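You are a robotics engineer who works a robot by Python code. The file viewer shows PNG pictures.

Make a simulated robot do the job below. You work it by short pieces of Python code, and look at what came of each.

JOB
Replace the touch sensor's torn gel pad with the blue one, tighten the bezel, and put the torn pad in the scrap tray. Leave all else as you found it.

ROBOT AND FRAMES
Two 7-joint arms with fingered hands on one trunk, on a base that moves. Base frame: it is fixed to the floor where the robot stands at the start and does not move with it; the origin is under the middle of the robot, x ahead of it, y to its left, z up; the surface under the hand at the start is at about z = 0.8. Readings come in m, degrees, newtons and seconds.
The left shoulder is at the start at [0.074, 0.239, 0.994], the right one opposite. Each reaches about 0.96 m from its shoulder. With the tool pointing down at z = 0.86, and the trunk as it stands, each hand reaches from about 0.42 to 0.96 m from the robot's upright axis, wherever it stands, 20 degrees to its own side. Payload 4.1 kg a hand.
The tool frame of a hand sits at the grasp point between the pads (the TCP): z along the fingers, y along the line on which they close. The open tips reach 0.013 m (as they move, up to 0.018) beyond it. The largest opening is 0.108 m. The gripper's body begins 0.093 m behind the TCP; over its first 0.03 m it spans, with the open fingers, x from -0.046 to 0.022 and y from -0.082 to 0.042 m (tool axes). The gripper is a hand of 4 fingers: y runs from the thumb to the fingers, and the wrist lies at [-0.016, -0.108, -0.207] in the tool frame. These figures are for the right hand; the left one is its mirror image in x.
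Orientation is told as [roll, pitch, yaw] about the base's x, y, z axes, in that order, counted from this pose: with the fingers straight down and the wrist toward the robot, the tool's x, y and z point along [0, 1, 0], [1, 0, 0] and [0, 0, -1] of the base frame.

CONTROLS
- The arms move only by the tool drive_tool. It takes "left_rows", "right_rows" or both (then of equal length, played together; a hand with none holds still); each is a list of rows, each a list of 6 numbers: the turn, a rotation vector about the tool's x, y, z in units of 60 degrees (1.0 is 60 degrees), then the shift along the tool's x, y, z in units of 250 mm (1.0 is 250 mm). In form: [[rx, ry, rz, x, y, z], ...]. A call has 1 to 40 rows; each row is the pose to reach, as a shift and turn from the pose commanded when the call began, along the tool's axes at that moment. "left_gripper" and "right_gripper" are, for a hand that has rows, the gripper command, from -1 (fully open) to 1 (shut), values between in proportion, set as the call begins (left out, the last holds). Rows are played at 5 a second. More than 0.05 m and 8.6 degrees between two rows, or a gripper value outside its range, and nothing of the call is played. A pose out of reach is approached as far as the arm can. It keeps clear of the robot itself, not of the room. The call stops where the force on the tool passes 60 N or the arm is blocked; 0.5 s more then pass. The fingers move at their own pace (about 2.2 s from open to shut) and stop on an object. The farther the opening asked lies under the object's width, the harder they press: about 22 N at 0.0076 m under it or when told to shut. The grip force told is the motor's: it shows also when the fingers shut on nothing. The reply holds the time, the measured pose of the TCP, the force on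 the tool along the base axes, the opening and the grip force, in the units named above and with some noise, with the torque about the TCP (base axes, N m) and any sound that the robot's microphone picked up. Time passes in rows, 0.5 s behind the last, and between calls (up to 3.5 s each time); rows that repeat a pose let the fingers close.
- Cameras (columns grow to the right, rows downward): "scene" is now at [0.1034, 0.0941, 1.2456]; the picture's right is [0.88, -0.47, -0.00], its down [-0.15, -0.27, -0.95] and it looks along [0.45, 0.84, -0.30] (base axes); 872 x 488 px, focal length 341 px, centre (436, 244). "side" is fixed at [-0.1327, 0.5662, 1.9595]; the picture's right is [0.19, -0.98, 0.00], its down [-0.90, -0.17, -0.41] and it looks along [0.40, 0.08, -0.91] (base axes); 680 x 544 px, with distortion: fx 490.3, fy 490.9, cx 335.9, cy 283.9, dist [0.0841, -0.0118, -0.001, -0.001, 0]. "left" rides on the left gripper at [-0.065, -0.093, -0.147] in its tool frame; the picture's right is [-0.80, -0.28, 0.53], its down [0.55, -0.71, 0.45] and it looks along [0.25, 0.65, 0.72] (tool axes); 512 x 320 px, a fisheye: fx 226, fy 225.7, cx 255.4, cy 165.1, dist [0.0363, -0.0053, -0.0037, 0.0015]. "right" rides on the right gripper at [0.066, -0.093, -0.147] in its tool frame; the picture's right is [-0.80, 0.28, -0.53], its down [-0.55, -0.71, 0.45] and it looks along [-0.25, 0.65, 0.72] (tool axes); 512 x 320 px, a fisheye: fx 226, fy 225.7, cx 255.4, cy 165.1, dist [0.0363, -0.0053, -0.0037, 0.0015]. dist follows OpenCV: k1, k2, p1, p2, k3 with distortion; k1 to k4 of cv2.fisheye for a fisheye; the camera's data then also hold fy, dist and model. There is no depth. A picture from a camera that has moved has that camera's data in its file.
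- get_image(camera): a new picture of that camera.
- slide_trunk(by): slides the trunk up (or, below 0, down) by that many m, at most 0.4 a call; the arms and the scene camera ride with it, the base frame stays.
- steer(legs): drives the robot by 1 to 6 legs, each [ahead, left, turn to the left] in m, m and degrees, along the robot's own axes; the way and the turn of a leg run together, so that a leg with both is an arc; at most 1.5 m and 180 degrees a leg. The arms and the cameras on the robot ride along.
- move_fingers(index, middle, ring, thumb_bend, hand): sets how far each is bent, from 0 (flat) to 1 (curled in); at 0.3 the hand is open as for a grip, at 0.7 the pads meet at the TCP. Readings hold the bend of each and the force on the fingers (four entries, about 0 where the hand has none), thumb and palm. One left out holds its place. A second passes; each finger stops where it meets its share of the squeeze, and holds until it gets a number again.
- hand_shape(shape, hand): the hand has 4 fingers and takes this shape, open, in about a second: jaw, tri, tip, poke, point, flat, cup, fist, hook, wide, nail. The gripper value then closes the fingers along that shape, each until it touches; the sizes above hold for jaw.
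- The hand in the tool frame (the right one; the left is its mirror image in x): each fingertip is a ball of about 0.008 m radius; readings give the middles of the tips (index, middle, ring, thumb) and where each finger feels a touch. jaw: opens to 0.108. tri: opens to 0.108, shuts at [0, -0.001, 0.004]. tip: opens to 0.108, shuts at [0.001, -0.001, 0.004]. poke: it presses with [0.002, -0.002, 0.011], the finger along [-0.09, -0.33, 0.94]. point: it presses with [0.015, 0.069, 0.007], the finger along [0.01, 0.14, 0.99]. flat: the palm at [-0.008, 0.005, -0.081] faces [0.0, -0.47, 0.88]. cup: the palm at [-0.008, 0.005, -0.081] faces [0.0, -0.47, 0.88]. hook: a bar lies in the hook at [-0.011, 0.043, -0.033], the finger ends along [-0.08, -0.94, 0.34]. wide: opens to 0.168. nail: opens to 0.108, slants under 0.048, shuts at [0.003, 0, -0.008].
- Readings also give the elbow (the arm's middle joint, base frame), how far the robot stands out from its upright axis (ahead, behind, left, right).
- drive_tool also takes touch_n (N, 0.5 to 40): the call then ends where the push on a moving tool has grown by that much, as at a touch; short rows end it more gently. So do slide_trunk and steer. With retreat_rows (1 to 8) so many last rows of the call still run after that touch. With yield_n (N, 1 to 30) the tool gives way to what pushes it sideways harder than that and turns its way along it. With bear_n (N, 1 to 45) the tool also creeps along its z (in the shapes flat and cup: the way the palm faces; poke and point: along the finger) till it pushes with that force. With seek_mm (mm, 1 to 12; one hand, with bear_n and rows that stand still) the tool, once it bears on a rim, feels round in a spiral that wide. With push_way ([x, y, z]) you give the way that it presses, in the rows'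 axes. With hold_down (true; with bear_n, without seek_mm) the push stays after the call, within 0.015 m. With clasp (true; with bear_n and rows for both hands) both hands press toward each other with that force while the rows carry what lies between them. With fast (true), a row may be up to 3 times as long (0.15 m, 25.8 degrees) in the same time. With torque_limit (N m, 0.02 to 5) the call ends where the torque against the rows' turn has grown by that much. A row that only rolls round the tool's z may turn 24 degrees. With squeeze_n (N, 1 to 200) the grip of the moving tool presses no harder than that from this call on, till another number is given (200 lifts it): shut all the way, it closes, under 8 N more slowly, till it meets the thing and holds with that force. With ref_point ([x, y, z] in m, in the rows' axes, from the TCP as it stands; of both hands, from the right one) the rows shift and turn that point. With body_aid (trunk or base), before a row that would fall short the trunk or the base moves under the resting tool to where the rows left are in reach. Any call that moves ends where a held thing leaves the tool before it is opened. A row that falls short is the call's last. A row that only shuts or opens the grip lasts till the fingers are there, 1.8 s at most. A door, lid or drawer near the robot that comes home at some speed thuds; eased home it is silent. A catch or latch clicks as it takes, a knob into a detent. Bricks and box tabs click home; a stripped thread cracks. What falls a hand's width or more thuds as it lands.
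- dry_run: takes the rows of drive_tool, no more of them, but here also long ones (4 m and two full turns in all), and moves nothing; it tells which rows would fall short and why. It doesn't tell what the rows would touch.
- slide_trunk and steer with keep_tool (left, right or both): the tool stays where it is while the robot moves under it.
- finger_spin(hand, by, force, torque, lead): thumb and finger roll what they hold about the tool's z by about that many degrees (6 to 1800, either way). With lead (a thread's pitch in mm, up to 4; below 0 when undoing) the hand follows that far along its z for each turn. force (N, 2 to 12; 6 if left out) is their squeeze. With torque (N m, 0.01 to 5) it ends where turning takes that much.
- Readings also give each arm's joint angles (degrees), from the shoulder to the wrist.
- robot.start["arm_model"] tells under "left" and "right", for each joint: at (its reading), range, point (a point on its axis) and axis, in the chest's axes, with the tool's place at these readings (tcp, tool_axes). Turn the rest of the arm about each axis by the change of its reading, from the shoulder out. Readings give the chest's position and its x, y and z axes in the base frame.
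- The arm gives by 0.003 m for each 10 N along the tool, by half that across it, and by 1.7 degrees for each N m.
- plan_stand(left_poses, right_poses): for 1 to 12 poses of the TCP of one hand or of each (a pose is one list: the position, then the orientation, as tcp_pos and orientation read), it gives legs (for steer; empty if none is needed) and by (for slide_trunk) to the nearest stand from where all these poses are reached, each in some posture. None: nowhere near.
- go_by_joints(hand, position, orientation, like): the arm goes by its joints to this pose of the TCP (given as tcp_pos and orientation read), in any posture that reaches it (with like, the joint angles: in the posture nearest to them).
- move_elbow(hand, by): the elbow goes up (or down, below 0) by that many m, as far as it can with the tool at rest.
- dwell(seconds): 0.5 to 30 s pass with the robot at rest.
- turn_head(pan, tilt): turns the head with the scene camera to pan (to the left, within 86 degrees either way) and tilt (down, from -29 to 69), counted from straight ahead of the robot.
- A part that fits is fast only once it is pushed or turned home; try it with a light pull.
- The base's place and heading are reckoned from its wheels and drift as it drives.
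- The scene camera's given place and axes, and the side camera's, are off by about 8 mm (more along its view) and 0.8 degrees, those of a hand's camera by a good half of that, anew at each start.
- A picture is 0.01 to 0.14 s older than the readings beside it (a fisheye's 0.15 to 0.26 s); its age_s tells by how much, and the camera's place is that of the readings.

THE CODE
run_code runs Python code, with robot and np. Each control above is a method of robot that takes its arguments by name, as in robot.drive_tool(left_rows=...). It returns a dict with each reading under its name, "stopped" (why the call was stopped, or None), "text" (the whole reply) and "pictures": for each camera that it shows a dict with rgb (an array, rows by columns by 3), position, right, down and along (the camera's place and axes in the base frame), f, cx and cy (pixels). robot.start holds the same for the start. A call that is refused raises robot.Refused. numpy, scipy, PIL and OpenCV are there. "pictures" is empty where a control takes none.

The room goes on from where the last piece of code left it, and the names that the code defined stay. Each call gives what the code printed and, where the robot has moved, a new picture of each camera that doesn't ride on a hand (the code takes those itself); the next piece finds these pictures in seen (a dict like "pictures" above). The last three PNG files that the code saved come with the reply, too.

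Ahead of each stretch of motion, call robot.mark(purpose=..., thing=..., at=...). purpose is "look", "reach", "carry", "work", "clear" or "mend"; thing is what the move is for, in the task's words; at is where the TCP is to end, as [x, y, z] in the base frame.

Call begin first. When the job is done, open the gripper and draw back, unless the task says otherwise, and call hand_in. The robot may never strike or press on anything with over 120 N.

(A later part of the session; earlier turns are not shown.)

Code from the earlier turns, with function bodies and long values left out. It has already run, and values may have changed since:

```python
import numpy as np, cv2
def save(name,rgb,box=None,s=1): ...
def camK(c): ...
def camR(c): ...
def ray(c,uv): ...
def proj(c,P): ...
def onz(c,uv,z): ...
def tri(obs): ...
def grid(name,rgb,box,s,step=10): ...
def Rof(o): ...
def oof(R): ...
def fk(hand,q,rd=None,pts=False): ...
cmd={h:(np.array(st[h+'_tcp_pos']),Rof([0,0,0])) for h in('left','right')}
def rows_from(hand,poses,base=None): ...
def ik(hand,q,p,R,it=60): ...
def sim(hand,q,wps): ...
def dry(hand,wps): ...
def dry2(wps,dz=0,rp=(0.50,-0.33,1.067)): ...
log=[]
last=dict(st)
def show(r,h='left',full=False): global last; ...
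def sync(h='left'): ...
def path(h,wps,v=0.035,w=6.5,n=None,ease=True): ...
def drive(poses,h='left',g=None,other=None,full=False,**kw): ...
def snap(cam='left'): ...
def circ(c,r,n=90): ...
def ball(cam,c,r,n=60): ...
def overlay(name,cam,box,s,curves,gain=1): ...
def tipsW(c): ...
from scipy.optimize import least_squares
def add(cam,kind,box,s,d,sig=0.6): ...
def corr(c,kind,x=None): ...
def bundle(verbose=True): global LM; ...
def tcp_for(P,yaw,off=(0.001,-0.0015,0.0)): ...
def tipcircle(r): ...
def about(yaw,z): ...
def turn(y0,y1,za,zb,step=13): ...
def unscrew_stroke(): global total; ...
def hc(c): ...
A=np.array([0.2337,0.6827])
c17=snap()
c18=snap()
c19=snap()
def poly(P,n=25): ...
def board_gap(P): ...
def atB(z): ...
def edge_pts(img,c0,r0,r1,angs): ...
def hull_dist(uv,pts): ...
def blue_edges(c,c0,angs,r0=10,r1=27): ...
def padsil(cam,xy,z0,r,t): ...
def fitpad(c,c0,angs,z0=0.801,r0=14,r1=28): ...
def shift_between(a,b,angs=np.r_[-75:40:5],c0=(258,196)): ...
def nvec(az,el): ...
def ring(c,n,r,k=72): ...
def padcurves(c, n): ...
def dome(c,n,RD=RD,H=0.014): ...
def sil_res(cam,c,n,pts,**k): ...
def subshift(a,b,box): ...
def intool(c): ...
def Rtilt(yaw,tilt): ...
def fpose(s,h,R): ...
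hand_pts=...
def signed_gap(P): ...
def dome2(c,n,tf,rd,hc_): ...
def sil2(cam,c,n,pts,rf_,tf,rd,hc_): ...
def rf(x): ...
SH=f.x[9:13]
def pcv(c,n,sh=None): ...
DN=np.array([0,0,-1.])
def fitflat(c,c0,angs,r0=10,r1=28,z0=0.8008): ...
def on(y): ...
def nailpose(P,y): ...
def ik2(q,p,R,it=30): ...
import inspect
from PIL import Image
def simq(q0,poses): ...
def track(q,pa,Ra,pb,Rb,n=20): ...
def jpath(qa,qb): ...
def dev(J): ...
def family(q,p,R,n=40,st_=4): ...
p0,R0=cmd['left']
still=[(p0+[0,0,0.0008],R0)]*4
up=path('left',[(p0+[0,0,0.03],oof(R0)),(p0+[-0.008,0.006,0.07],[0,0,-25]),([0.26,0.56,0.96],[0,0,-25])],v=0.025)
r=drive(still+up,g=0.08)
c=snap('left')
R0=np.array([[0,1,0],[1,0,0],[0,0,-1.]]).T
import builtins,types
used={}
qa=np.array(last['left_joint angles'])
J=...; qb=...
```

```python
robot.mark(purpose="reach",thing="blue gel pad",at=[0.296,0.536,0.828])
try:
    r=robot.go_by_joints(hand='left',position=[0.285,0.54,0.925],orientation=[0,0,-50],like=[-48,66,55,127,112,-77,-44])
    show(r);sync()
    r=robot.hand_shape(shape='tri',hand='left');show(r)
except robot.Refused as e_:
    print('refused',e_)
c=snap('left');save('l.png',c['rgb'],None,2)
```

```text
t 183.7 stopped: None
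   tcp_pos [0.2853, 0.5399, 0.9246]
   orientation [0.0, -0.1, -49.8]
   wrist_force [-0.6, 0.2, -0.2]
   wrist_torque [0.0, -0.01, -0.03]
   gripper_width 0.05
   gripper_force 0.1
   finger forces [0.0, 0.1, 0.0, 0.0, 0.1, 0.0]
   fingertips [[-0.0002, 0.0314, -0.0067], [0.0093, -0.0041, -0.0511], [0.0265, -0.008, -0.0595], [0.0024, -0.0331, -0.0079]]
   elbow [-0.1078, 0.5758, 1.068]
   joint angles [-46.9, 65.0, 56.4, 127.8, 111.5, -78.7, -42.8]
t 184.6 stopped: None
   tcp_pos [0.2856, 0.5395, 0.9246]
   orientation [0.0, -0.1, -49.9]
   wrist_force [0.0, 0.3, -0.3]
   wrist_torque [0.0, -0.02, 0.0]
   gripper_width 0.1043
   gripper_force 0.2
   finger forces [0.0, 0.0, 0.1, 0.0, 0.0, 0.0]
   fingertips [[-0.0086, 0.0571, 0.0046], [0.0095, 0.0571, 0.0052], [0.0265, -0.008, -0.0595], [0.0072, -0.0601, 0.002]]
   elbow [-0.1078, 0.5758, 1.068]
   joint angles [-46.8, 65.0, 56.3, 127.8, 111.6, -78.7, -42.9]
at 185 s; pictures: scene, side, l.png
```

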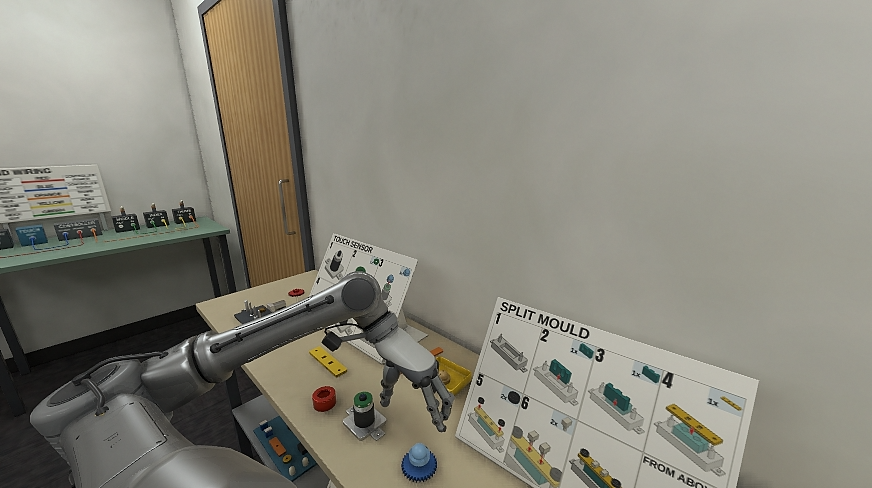

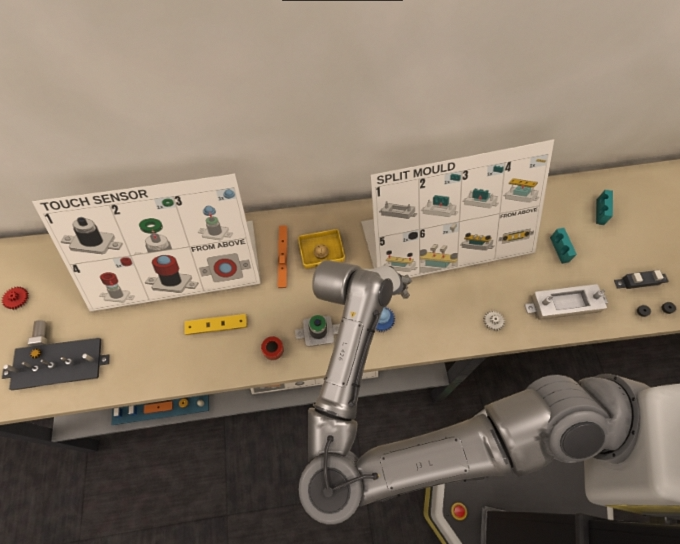

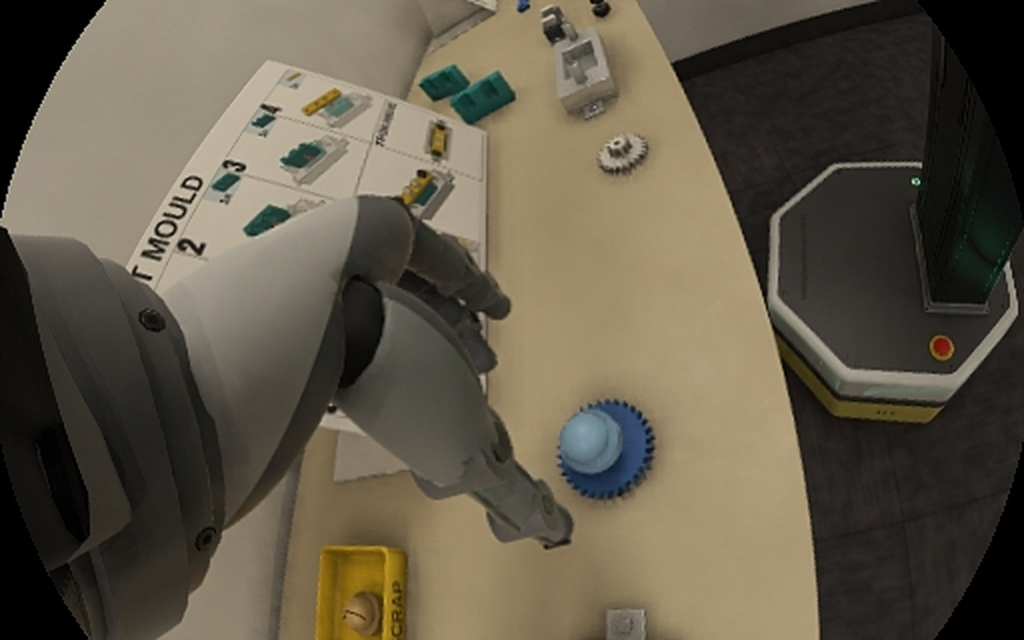

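```python
OFFT=np.array([0.0005,-0.001,0])
PH=np.array([0.2960,0.5359,0.819])
overlay('o.png',hc(c),np.array([270,190,340,260]),10,pcv(PH,DN),gain=1.3)
tg=tcp_for([PH[0],PH[1],0.8278],-20,OFFT)
ps=path('left',[(tg+[-0.002,0.001,0.055],-27),(tg+[0,0,0.028],-20),(tg,-20)],v=0.014,w=5)
print(len(ps),robot.dry_run(left_rows=rows_from('left',ps))['text'].split('\n')[0])
print(np.round([board_gap(p+hand_pts@R.T).min() for p,R in ps],3))
r=drive(ps,g=-0.02)
c=snap('left')
overlay('o2.png',hc(c),np.array([210,140,320,250]),8,pcv(PH,DN),gain=1.3)
```

```text
11 every row is in reach
[0.121 0.115 0.107 0.098 0.088 0.078 0.067 0.059 0.053 0.048 0.046]
t 187.2 stopped: None
   tcp_pos [0.2976, 0.5351, 0.8282]
   orientation [0.0, 0.0, -20.0]
   wrist_force [0.4, 0.0, 0.1]
   wrist_torque [-0.03, 0.0, 0.0]
   gripper_width 0.055
   gripper_force 0.1
   finger forces [0.1, 0.0, 0.0, 0.0, 0.0, 0.0]
   fingertips [[-0.0088, 0.0358, 0.0041], [0.0101, 0.035, 0.0045], [0.0273, -0.008, -0.0592], [0.0032, -0.0358, 0.0029]]
   elbow [-0.1398, 0.543, 1.0199]
   joint angles [-47.2, 55.7, 37.7, 135.3, 77.6, -60.4, -13.5]
  * left joints allow a turn about the tool's z of [200.0, -40.0]
at 187 s; pictures: scene, side, o.png, o2.png
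```

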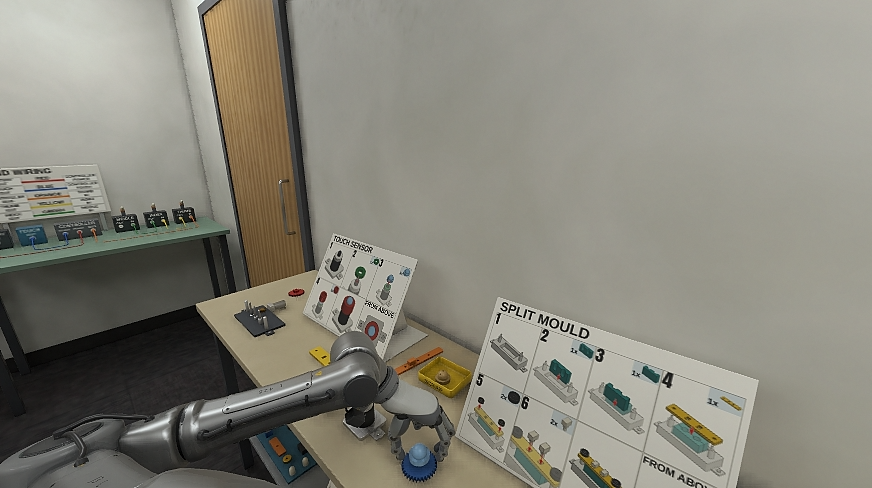

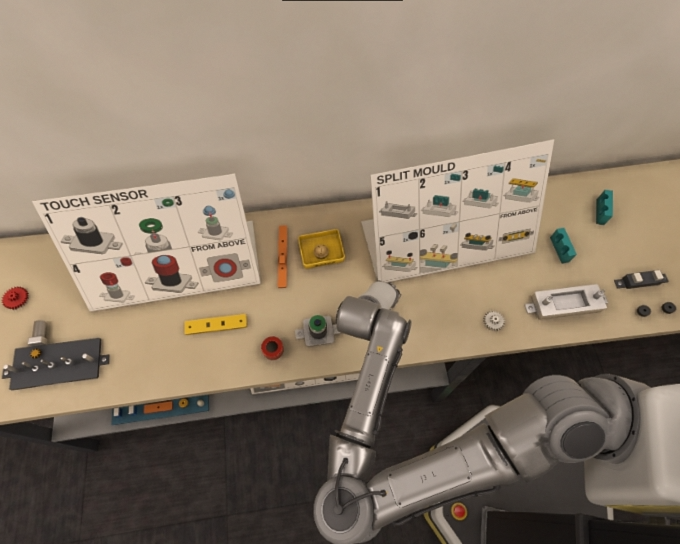

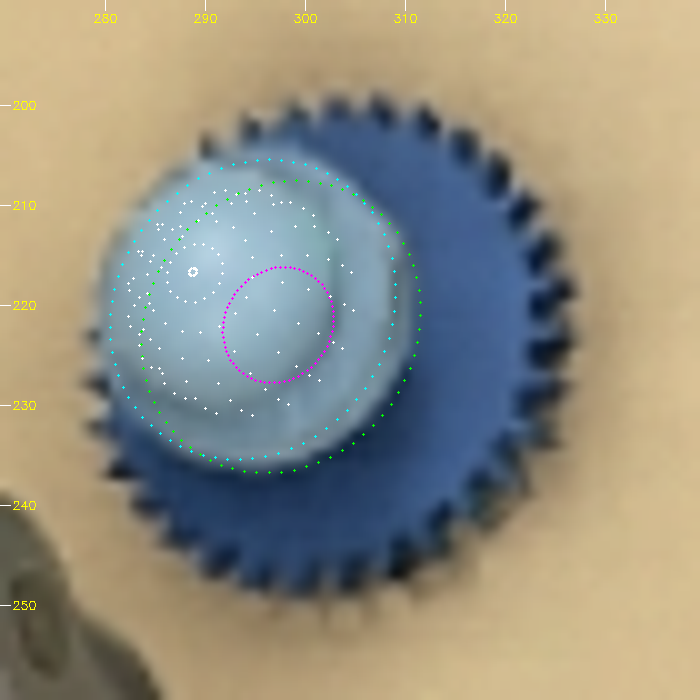

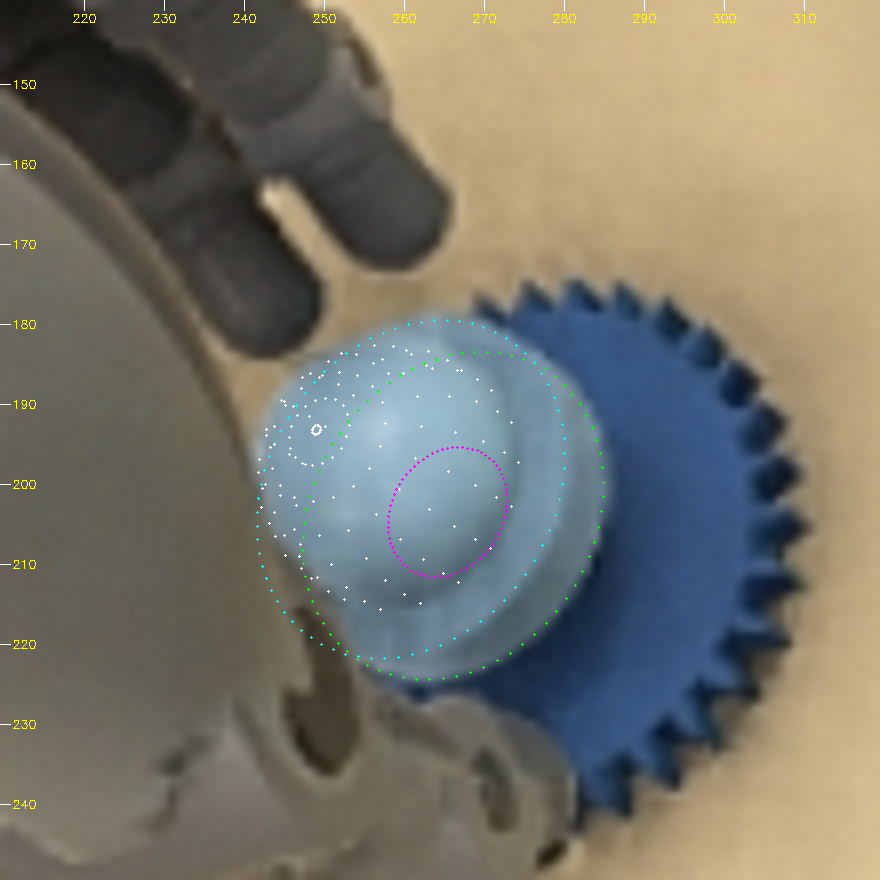

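```python
p0,Rc=cmd['left']
p1=p0+Rc@np.array([-0.0002,-0.0006,0.0011])
r=drive([(p1,Rc)]*7,g=1,squeeze_n=10)
print(r['left_touch'],tipcircle(r))
cg=snap('left')
overlay('o2.png',hc(cg),np.array([210,140,320,250]),8,pcv(PH,DN),gain=1.3)
```

```text
t 189.0 stopped: None
   tcp_pos [0.2961, 0.536, 0.8258]
   orientation [0.0, 0.2, -20.3]
   wrist_force [-0.3, -0.1, 0.4]
   wrist_torque [-0.02, -0.01, 0.01]
   gripper_width 0.0318
   gripper_force 9.8
   finger forces [5.2, 4.8, 0.0, 0.0, 9.7, 0.1]
   fingertips [[-0.0103, 0.0235, 0.0046], [0.0106, 0.0225, 0.0045], [0.0273, -0.0076, -0.0642], [0.0019, -0.0257, 0.0032]]
   elbow [-0.1412, 0.5438, 1.0188]
   joint angles [-47.4, 55.5, 37.7, 135.3, 77.7, -60.3, -13.8]
  * left_mean force [0.01, 0.02, 0.04]
  * left_touch [[-0.0079, 0.0181, 0.0039], [0.0078, 0.0175, 0.0048], None, [0.0008, -0.0203, 0.0024]]
  * right_mean force [0.11, 0.1, 0.09]
  * left joints allow a turn about the tool's z of [200.0, -40.0]
[[-0.0079, 0.0181, 0.0039], [0.0078, 0.0175, 0.0048], None, [0.0008, -0.0203, 0.0024]] ((array([-0.001 , -0.0003]), np.float64(0.025563266548632838)), (array([0.2955, 0.5352]), np.float64(0.02556084370310831)))
at 189 s; pictures: scene, side, o2.png
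```

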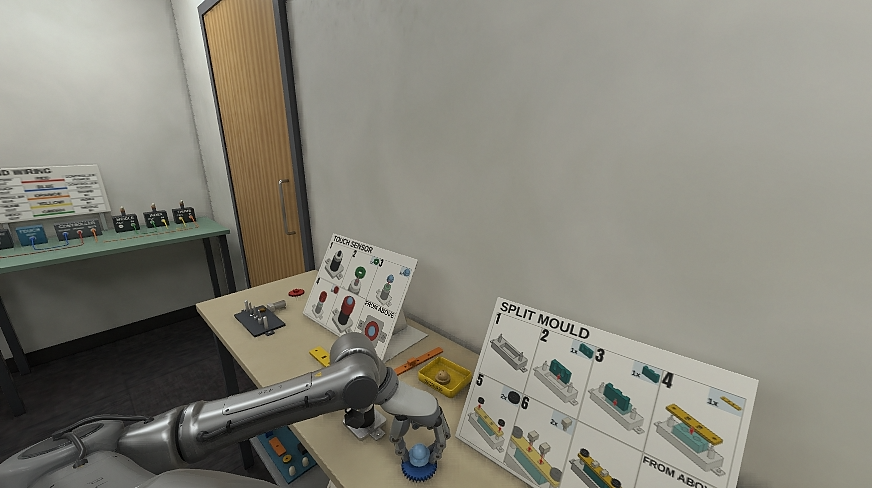

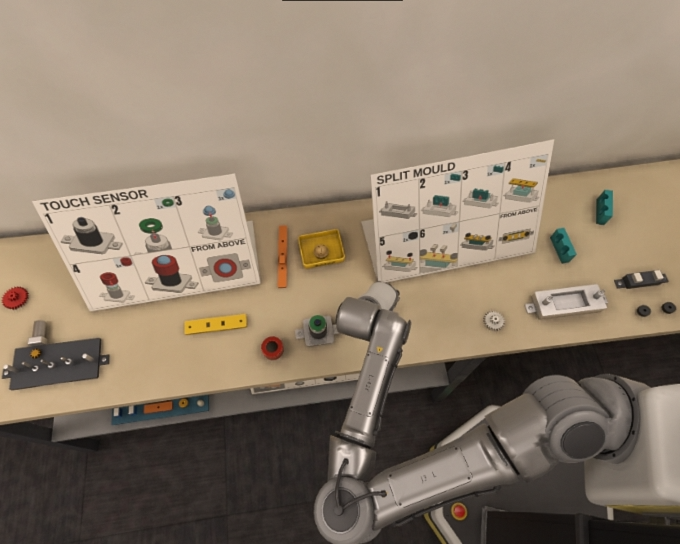

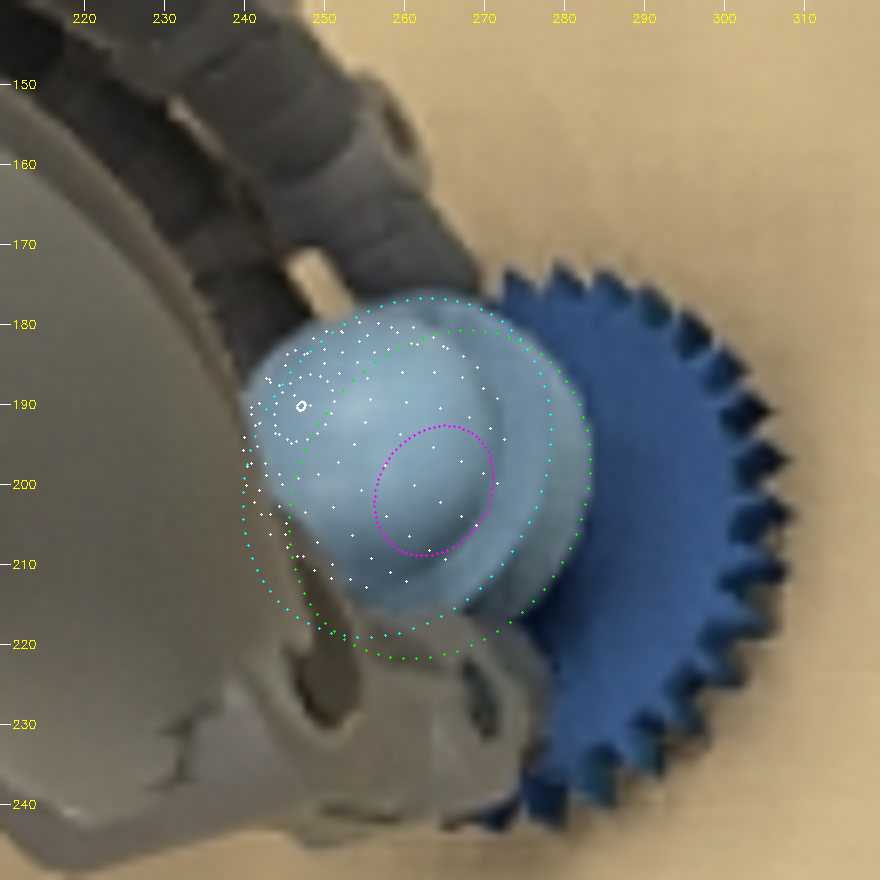

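```python
sync();p0,Rc=cmd['left']
robot.mark(purpose="carry",thing="blue gel pad",at=[0.2338,0.6828,0.874])
ps=path('left',[(p0+[0,0,0.022],-20),(p0+[-0.008,0.02,0.062],-15),([0.255,0.635,0.912],3),([0.2338,0.6828,0.908],10)],v=0.022,w=5)
print(len(ps),robot.dry_run(left_rows=rows_from('left',ps))['text'].split('\n')[0])
print(np.round([p for p,R in ps],3))
r=drive(ps)
print(r['left_touch'])
c=snap('left')
save('l.png',c['rgb'],(210,150,340,280),7)
save('l0.png',c19['rgb'],(210,150,340,280),7)
print(c19['tcp'],c18['tcp'],c17['tcp'])
```

```text
12 every row is in reach
[[0.296 0.536 0.832]
 [0.296 0.536 0.847]
 [0.294 0.541 0.867]
 [0.29  0.552 0.884]
 [0.283 0.569 0.896]
 [0.275 0.587 0.903]
 [0.267 0.606 0.909]
 [0.259 0.625 0.912]
 [0.251 0.644 0.912]
 [0.242 0.664 0.911]
 [0.236 0.677 0.909]
 [0.234 0.683 0.908]]
t 191.9 stopped: None
   tcp_pos [0.2317, 0.6804, 0.9089]
   orientation [-0.2, -0.3, 10.1]
   wrist_force [0.5, 0.5, -0.3]
   wrist_torque [0.0, -0.04, 0.01]
   gripper_width 0.0318
   gripper_force 9.8
   finger forces [5.1, 5.2, 0.0, 0.0, 9.9, 0.1]
   fingertips [[-0.0103, 0.0235, 0.0046], [0.0097, 0.0222, 0.0038], [0.0273, -0.0044, -0.0718], [0.0019, -0.0257, 0.0032]]
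   elbow [-0.1655, 0.5214, 1.0111]
   joint angles [-48.5, 49.9, 60.3, 125.3, 78.1, -72.8, -1.6]
  * left_touch [[-0.0082, 0.0187, 0.004], [0.0066, 0.0164, 0.004], None, [0.0018, -0.0202, 0.0028]]
  * left joints allow a turn about the tool's z of [190.0, -140.0]
[[-0.0082, 0.0187, 0.004], [0.0066, 0.0164, 0.004], None, [0.0018, -0.0202, 0.0028]]
[0.2338 0.6834 0.9112] [0.2349 0.6826 0.8765] [0.2351 0.6823 0.8766]
at 192 s; pictures: scene, side, l.png, l0.png
```

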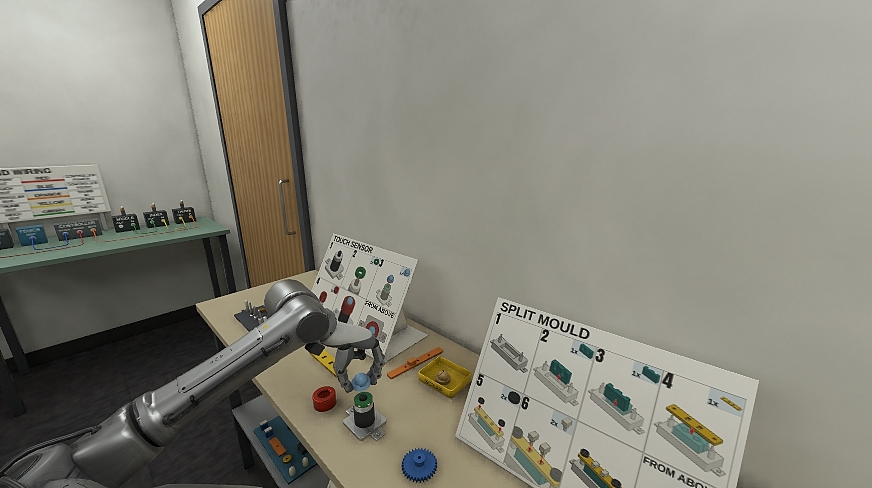

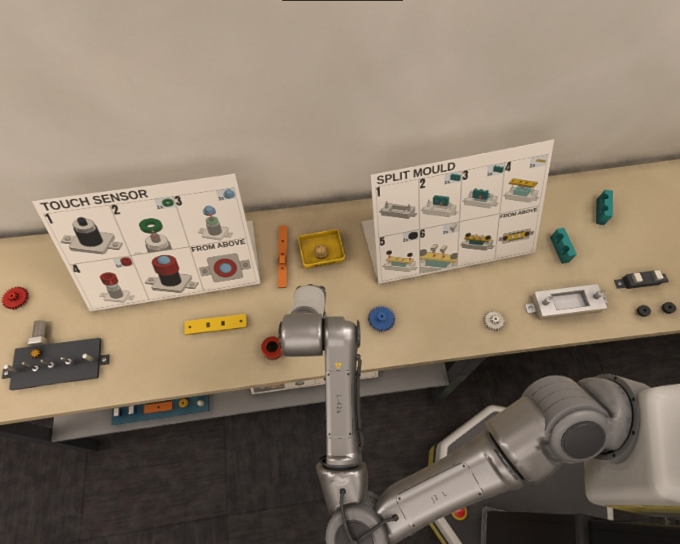

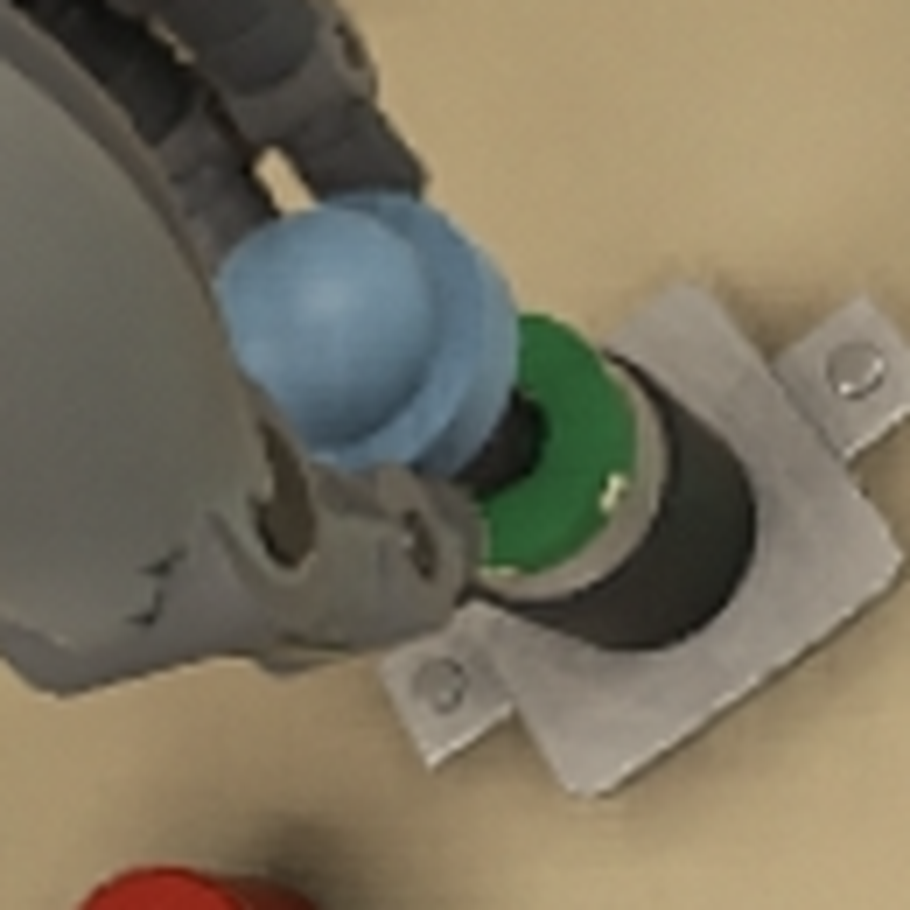

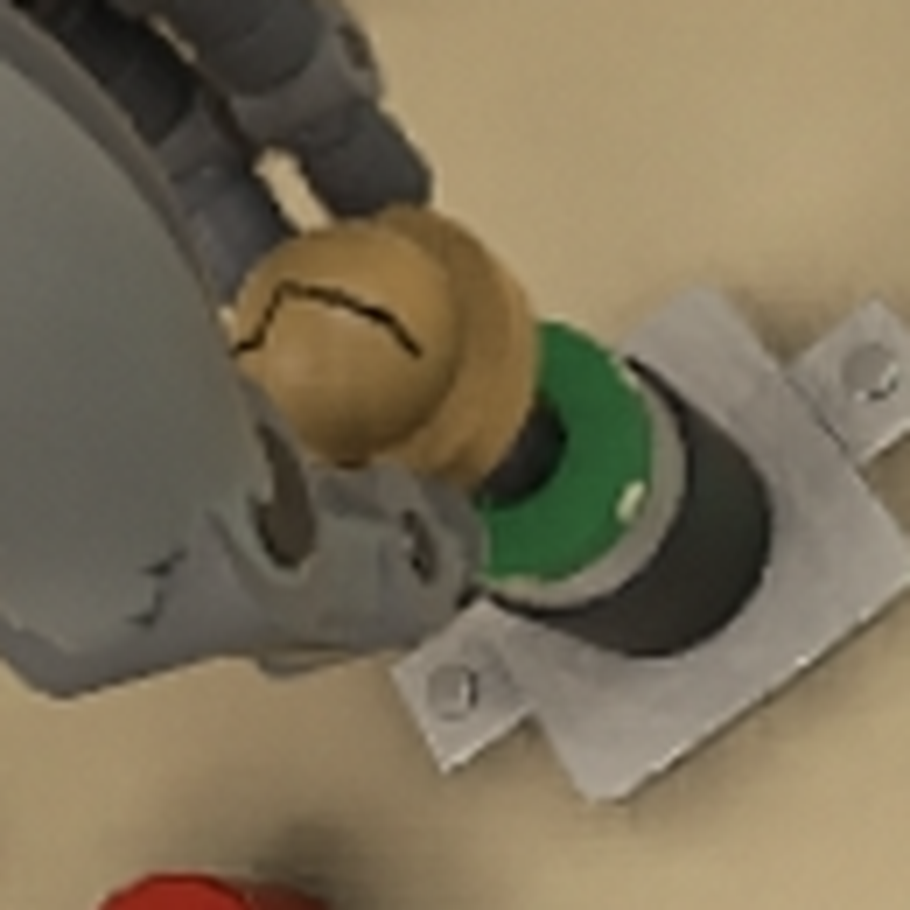

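```python
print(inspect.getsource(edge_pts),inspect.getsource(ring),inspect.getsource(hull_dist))
def gedges(c,c0,angs,r0,r1):
    im=c['rgb'].astype(float);return edge_pts((im[...,1]-im[...,0])/(im.sum(2)+30),np.array(c0,float),r0,r1,angs)
def fitring(c,c0,z=0.8665,angs=np.r_[-70:100:6],R=None):
    e=gedges(c,c0,angs,12,24);h=hc(c)
    P=np.array([onz(h,p,z) for p in e])[:,:2]
    f=least_squares(lambda x:np.linalg.norm(P-x[:2],axis=1)-(R or x[2]),[0.2337,0.6827,0.018],loss='soft_l1',f_scale=3e-4,x_scale=1e-3)
    return f.x,np.std(f.fun),e
for cc,c0 in ((c,(282,213)),(c19,(284,214))):
    for R_ in (None,0.018):
        x_,s_,e_=fitring(cc,c0,R=R_);print(x_,s_)
def padtool(cc,zt,c0,angs,blue=True):
    im=cc['rgb'].astype(float)
    if blue: e=blue_edges(cc,c0,angs,14,28)
    else: e=edge_pts((im[...,0]-im[...,2])/(im.sum(2)+30),np.array(c0,float),14,28,angs)
    h=hc(cc);Rt=Rof(cc['ori'])
    f=least_squares(lambda x:sil2(h,cc['tcp']+Rt@np.r_[x,zt],Rt[:,2],e,*SH)-0.06,[0,0],x_scale=1e-3,loss='soft_l1',f_scale=.3)
    return f.x,np.std(f.fun)
for zt in (0.006,0.007,0.008): print('blue',zt,padtool(c,zt,(262,198),np.r_[-150:50:5]))
for zt in (0.009,0.010,0.011): print('torn',zt,padtool(c19,zt,(265,200),np.r_[-130:50:5],False))
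print([tipcircle(r_)[0] for r_ in log if r_['clock'] in (91.1,93.4,96.0,189.0,191.9)])
Rt=Rof(c['ori'])
overlay('o.png',hc(c),np.array([230,160,330,260]),9,pcv(c['tcp']+Rt@np.array([0,-0.0005,0.0068]),Rt[:,2])[:2]+[circ([A[0],A[1],0.8665],0.018),circ([A[0],A[1],0.8665],0.007),circ([A[0],A[1],0.874],0.007)],gain=1.3)
```

```text
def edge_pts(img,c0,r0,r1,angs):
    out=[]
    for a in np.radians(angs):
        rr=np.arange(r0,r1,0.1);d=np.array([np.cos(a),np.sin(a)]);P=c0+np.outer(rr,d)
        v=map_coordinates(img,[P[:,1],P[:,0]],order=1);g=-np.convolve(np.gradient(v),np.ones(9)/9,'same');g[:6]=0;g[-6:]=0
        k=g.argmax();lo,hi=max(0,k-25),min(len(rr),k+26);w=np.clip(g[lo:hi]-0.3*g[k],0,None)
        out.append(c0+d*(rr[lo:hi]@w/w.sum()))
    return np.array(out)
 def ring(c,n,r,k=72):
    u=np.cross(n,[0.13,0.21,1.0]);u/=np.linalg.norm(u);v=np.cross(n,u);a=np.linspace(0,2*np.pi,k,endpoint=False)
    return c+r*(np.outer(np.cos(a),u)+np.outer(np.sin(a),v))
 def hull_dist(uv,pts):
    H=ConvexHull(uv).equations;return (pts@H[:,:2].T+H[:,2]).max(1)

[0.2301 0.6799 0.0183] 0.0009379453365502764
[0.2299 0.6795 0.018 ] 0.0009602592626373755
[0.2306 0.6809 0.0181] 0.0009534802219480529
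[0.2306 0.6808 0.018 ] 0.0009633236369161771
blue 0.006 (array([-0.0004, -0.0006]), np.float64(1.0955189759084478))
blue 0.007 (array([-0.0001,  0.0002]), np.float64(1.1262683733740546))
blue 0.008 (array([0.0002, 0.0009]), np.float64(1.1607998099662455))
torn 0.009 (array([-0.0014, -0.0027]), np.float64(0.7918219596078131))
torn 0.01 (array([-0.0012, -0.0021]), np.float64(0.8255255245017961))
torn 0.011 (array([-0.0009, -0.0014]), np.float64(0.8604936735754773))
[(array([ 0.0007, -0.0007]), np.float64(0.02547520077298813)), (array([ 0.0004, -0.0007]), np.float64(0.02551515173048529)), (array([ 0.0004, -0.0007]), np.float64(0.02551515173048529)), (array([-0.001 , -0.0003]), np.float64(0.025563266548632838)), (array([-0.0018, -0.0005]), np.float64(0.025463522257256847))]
at 192 s; pictures: o.png
```

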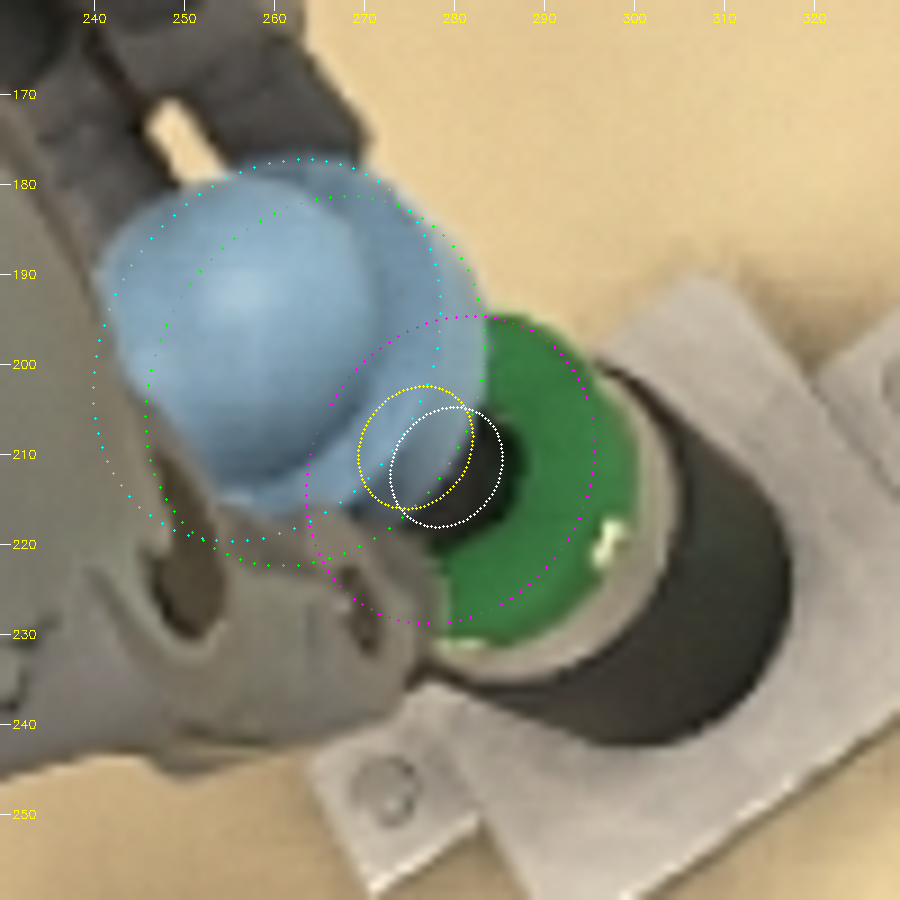

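```python
c=snap('left'); sc=snap('scene')
ims=[]
for cc in (c18,c19,c):
    ims.append(grid(None,np.clip(cc['rgb']*1.25,0,255).astype(np.uint8),np.array([235,165,355,275]),5))
Image.fromarray(np.hstack(ims)).save('o.png')
save('scz.png',sc['rgb'],(335,360,395,445),11)
print(c['tcp'],c['ori'],c18['ori'],c19['ori'],c17['ori'])
```

```text
[0.2317 0.6804 0.9089] [-0.2 -0.3 10.1] [-0.2  0.2 10. ] [-0.1  0.2 10. ] [-0.2  0.1 10. ]
at 192 s; pictures: o.png, scz.png
```

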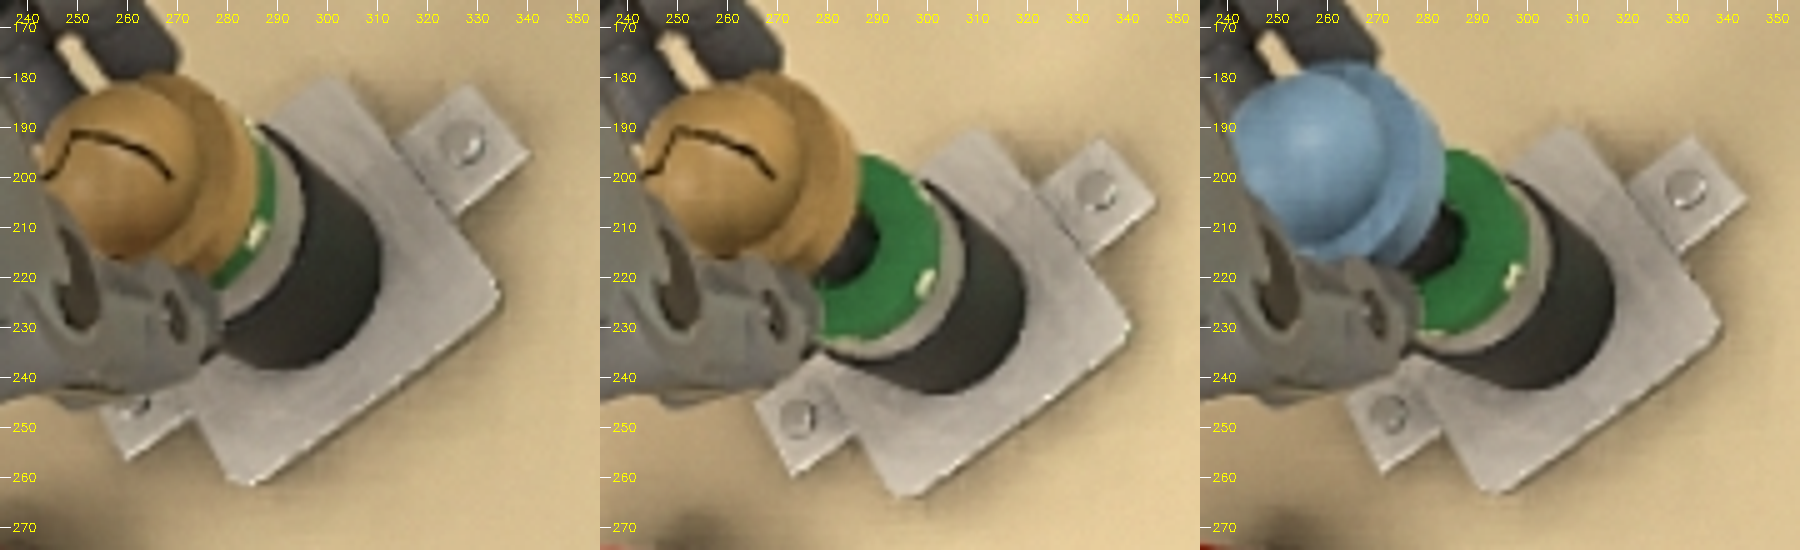

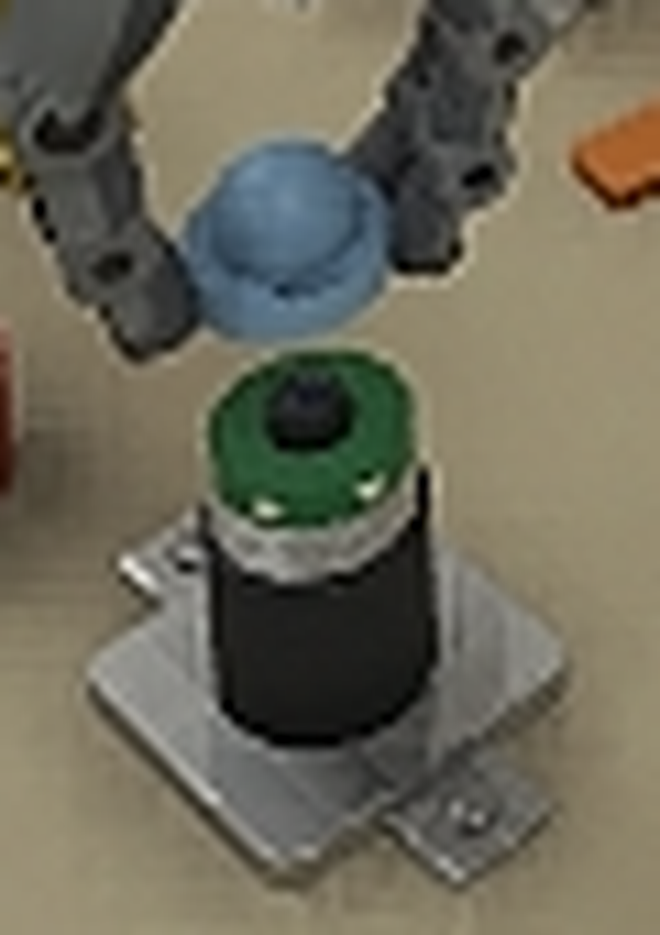

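```python
from scipy.ndimage import map_coordinates
def ortho(cc,z,ctr,half=0.06,res=0.0004,d=(0,0)):
    g=np.arange(-half,half,res);X,Y=np.meshgrid(ctr[0]+g+d[0],ctr[1]+g+d[1],indexing='ij')
    uv=proj(hc(cc),np.c_[X.ravel(),Y.ravel(),np.full(X.size,z)])
    im=cc['rgb'].astype(float);o=np.stack([map_coordinates(im[...,k],[uv[:,1],uv[:,0]],order=1) for k in range(3)],-1).reshape(len(g),len(g),3)
    return o,uv.reshape(len(g),len(g),2),X,Y
def reg(ca,cb,z,maskf):
    a,uv,X,Y=ortho(ca,z,A);m=maskf(X-A[0],Y-A[1],uv)
    def nrm(o): v=o[m];return ((v-v.mean(0))/v.std()).ravel()
    f=least_squares(lambda d:nrm(ortho(cb,z,A,d=d)[0])-nrm(a),[0,0],x_scale=1e-3,diff_step=None,jac='3-point',method='trf')
    best=min(((np.sum((nrm(ortho(cb,z,A,d=(dx,dy))[0])-nrm(a))**2),dx,dy) for dx in f.x[0]+np.arange(-4,5)*2.5e-4 for dy in f.x[1]+np.arange(-4,5)*2.5e-4))
    return np.round(f.x*1000,2),np.round(np.array(best[1:])*1000,2)
mplate=lambda x,y,uv:(np.hypot(x,y)>0.032)&((uv[...,0]>322)|((uv[...,1]>247)&(uv[...,0]>272)))
mring=lambda x,y,uv:(np.hypot(x,y)<0.026)&(uv[...,0]>289)|((np.hypot(x,y)<0.026)&(uv[...,0]>281)&(uv[...,1]>218))
print('plate c19->c',reg(c19,c,0.805,mplate),'c19->c18',reg(c19,c18,0.805,mplate),'c19->c17',reg(c19,c17,0.805,mplate))
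print('ring c19->c',reg(c19,c,0.863,mring))
# pad outlines in tool frame, clean edges only
def edges_any(cc,c0,angs,r0=15,r1=26):
    im=cc['rgb'].astype(float);out=[]
    for a in np.radians(angs):
        rr=np.arange(r0,r1,0.1);dd=np.array([np.cos(a),np.sin(a)]);P=np.array(c0)+np.outer(rr,dd)
        v=np.stack([map_coordinates(im[...,k],[P[:,1],P[:,0]],order=1) for k in range(3)],1)
        g=np.convolve(np.linalg.norm(np.gradient(v,axis=0),axis=1),np.ones(9)/9,'same');g[:6]=0;g[-6:]=0;k=g.argmax()
        lo,hi=max(0,k-15),min(len(rr),k+16);w=np.clip(g[lo:hi]-0.4*g[k],0,None);out.append(np.array(c0)+dd*(rr[lo:hi]@w/w.sum()))
    return np.array(out)
for nm,cc,c0,zs in (('blue',c,(262,198),(0.006,0.007,0.008)),('torn',c19,(265,200),(0.009,0.0105,0.012,0.013))):
    e=edges_any(cc,c0,np.r_[-135:46:5]);h=hc(cc);Rt=Rof(cc['ori'])
    for zt in zs:
        f=least_squares(lambda x:sil2(h,cc['tcp']+Rt@np.r_[x,zt],Rt[:,2],e,*SH)-0.06,[0,0],x_scale=1e-3,loss='cauchy',f_scale=.25)
        print(nm,zt,np.round(f.x*1000,2),np.round(np.median(np.abs(f.fun)),2))
    print(np.round(f.fun,1))
```

```text
plate c19->c (array([-0.17, -1.25]), array([-0.17, -1.25])) c19->c18 (array([ 0.76, -1.54]), array([ 0.76, -1.54])) c19->c17 (array([ 0.89, -1.58]), array([ 0.89, -1.58]))
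ring c19->c (array([-0.6 , -1.49]), array([-0.6 , -1.49]))
blue 0.006 [-0.49 -0.99] 0.36
blue 0.007 [-0.25 -0.34] 0.4
blue 0.008 [0.   0.28] 0.41
[ 1.2  1.2  1.3  1.2  0.6  0.9  0.3 -1.5 -2.1 -3.   0.2  0.2  0.4  3.8 -0.1  0.2 -0.5 -0.6 -0.6 -0.6 -1.8 -0.5 -0.2  0.  -0.1  0.6 -0.1 -0.  -0.1  0.1  0.4
  0.   0.4  0.2  0.2  0.4 -5.7]
torn 0.009 [-1.25 -2.32] 0.17
torn 0.0105 [-0.91 -1.39] 0.21
torn 0.012 [-0.57 -0.48] 0.27
torn 0.013 [-0.33  0.13] 0.31
[ 1.6  1.3  1.5  1.   0.5  0.4  0.  -0.6 -0.9  0.2  0.5  0.3 -5.   0.1  0.1 -0.  -0.1  0.  -0.4 -0.7 -0.9 -0.4 -0.1 -0.4  0.1  2.9  0.1  0.1 -0.1 -0.2 -0.
  0.3  0.1  0.   0.3  0.3  0.2]
at 192 s; pictures: none, as the robot has not moved
```

```python
sync()
TG=np.array([0.2343,0.6829])
ps=path('left',[(np.r_[TG,0.897],[-0.1,0.1,10]),(np.r_[TG,0.8855],[-0.1,0.1,10])],v=0.008)
r=drive(ps)
c=snap('left'); sc=snap('scene')
print('plate c18->c',reg(c18,c,0.805,mplate))
save('l.png',c['rgb'],(220,160,340,270),7)
save('scz.png',sc['rgb'],(335,360,395,445),11)
```

```text
t 193.6 stopped: None
   tcp_pos [0.2352, 0.684, 0.8848]
   orientation [0.2, 0.1, 10.1]
   wrist_force [0.2, 0.6, -0.2]
   wrist_torque [-0.03, 0.01, 0.01]
   gripper_width 0.0311
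   gripper_force 9.9
   finger forces [5.3, 4.9, 0.1, 0.0, 9.7, 0.0]
   fingertips [[-0.0103, 0.0235, 0.0046], [0.0097, 0.0222, 0.0038], [0.0273, -0.0044, -0.0718], [0.0019, -0.0257, 0.0032]]
   elbow [-0.1622, 0.5189, 1.0039]
   joint angles [-47.5, 49.2, 56.7, 124.1, 75.4, -71.2, -2.7]
  * left_touch [[-0.0083, 0.0181, 0.0044], [0.0066, 0.0172, 0.0043], None, [0.0014, -0.0199, 0.0021]]
  * left joints allow a turn about the tool's z of [190.0, -140.0]
plate c18->c (array([-0.72,  0.66]), array([-0.72,  0.66]))
at 194 s; pictures: scene, side, l.png, scz.png
```

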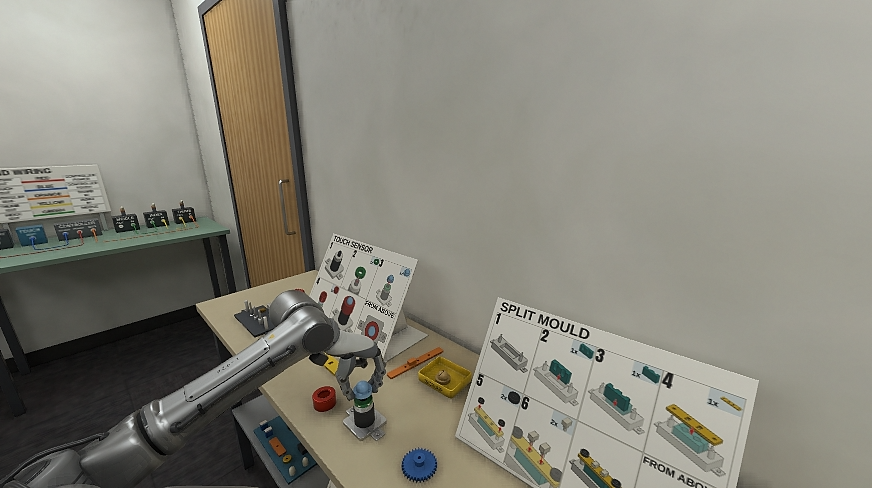

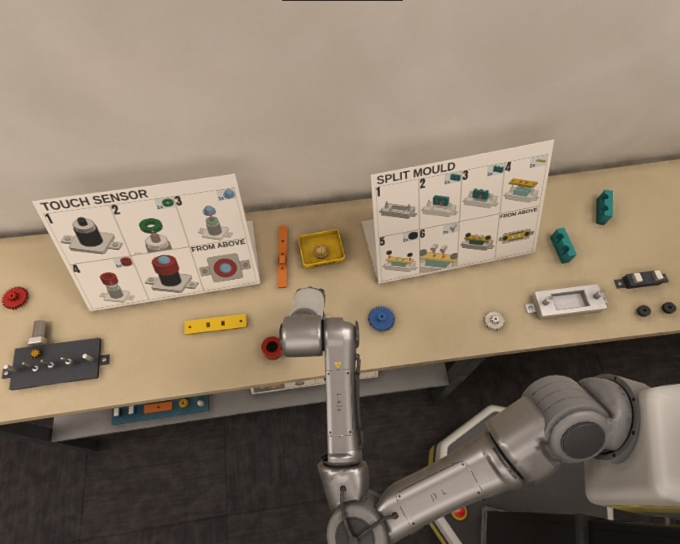

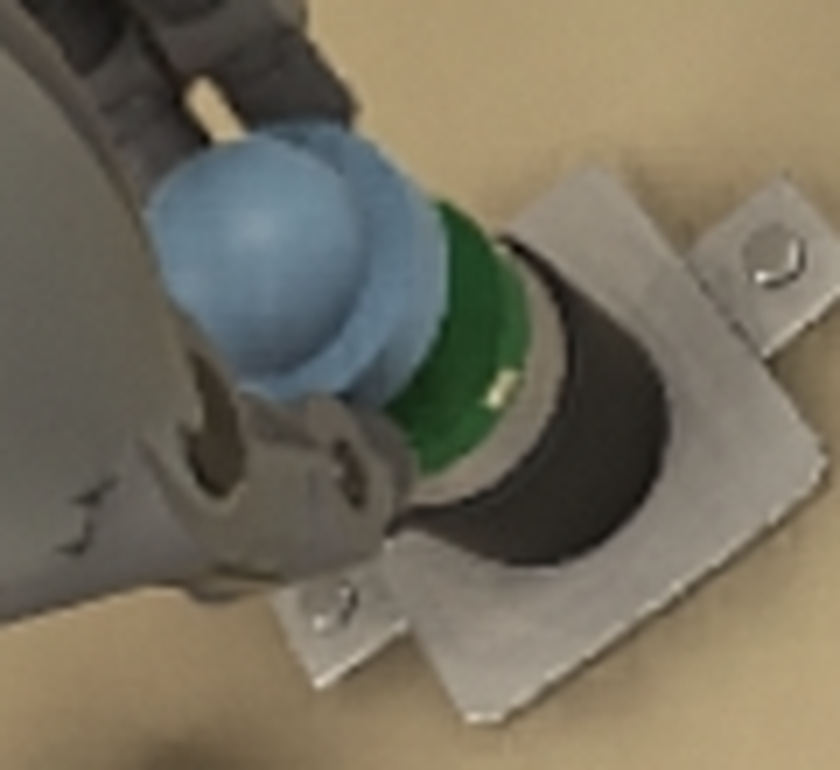

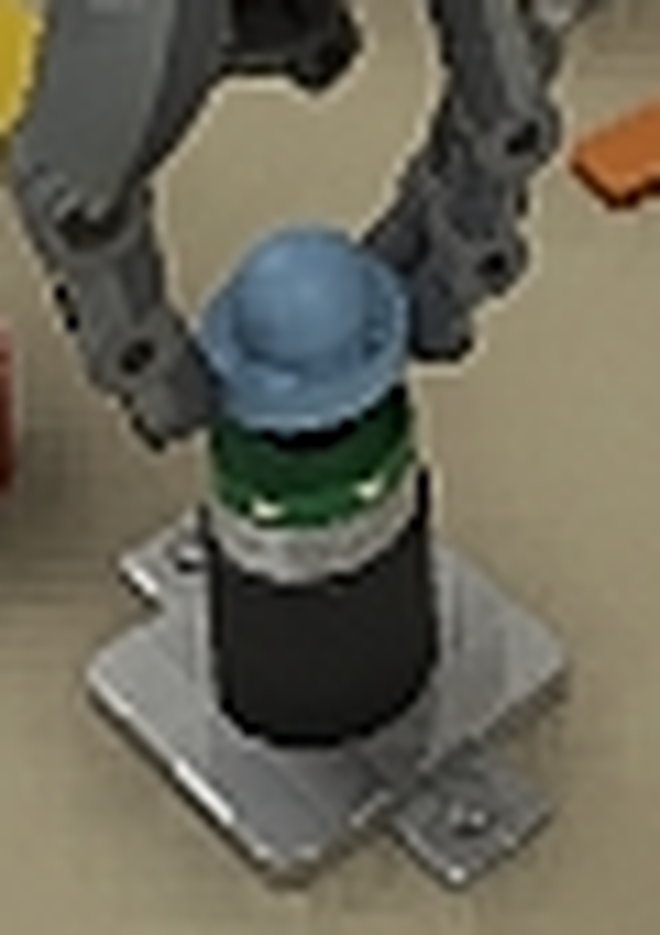

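```python
sync();p0,Rc=cmd['left']
dxy=np.array([-0.0009,-0.0006])
zs=np.r_[0.8835,0.8815,np.arange(0.8795,0.866,-0.0015)]
ps=[(np.r_[p0[:2]+dxy*min(1,(i+1)/2),z],Rc) for i,z in enumerate(zs)]
r=drive(ps,touch_n=3)
print(r['left_touch'])
c=snap('left'); sc=snap('scene')
save('l.png',c['rgb'],(220,160,340,270),7)
save('scz.png',sc['rgb'],(335,360,395,445),11)
```

```text
t 196.3 stopped: stopped in row 11 (left hand): the force on the tool changed by as much as was asked; the commanded pose now lies on the row's line, as far along as the tool got
   tcp_pos [0.2342, 0.683, 0.8714]
   orientation [0.2, 0.1, 10.1]
   wrist_force [0.4, 1.3, 0.9]
   wrist_torque [0.01, -0.04, 0.0]
   gripper_width 0.0301
   gripper_force 10.4
   finger forces [5.1, 4.8, 0.0, 0.0, 9.3, 0.0]
   fingertips [[-0.0102, 0.0218, 0.0045], [0.0086, 0.0208, 0.0039], [0.0273, -0.0044, -0.0718], [0.0015, -0.0249, 0.0033]]
   elbow [-0.1623, 0.5139, 0.9956]
   joint angles [-47.0, 48.2, 54.8, 123.9, 73.9, -70.1, -3.3]
  * left_touch [[-0.0082, 0.0171, 0.0048], [0.0073, 0.0166, 0.0042], None, [0.0013, -0.0204, 0.003]]
  * left joints allow a turn about the tool's z of [190.0, -140.0]
  * stopped in row 11 (left hand) the force on the tool changed by as much as was asked; the commanded pose now lies on the row's line, as far along as the tool got
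[[-0.0082, 0.0171, 0.0048], [0.0073, 0.0166, 0.0042], None, [0.0013, -0.0204, 0.003]]
at 196 s; pictures: scene, side, l.png, scz.png
```

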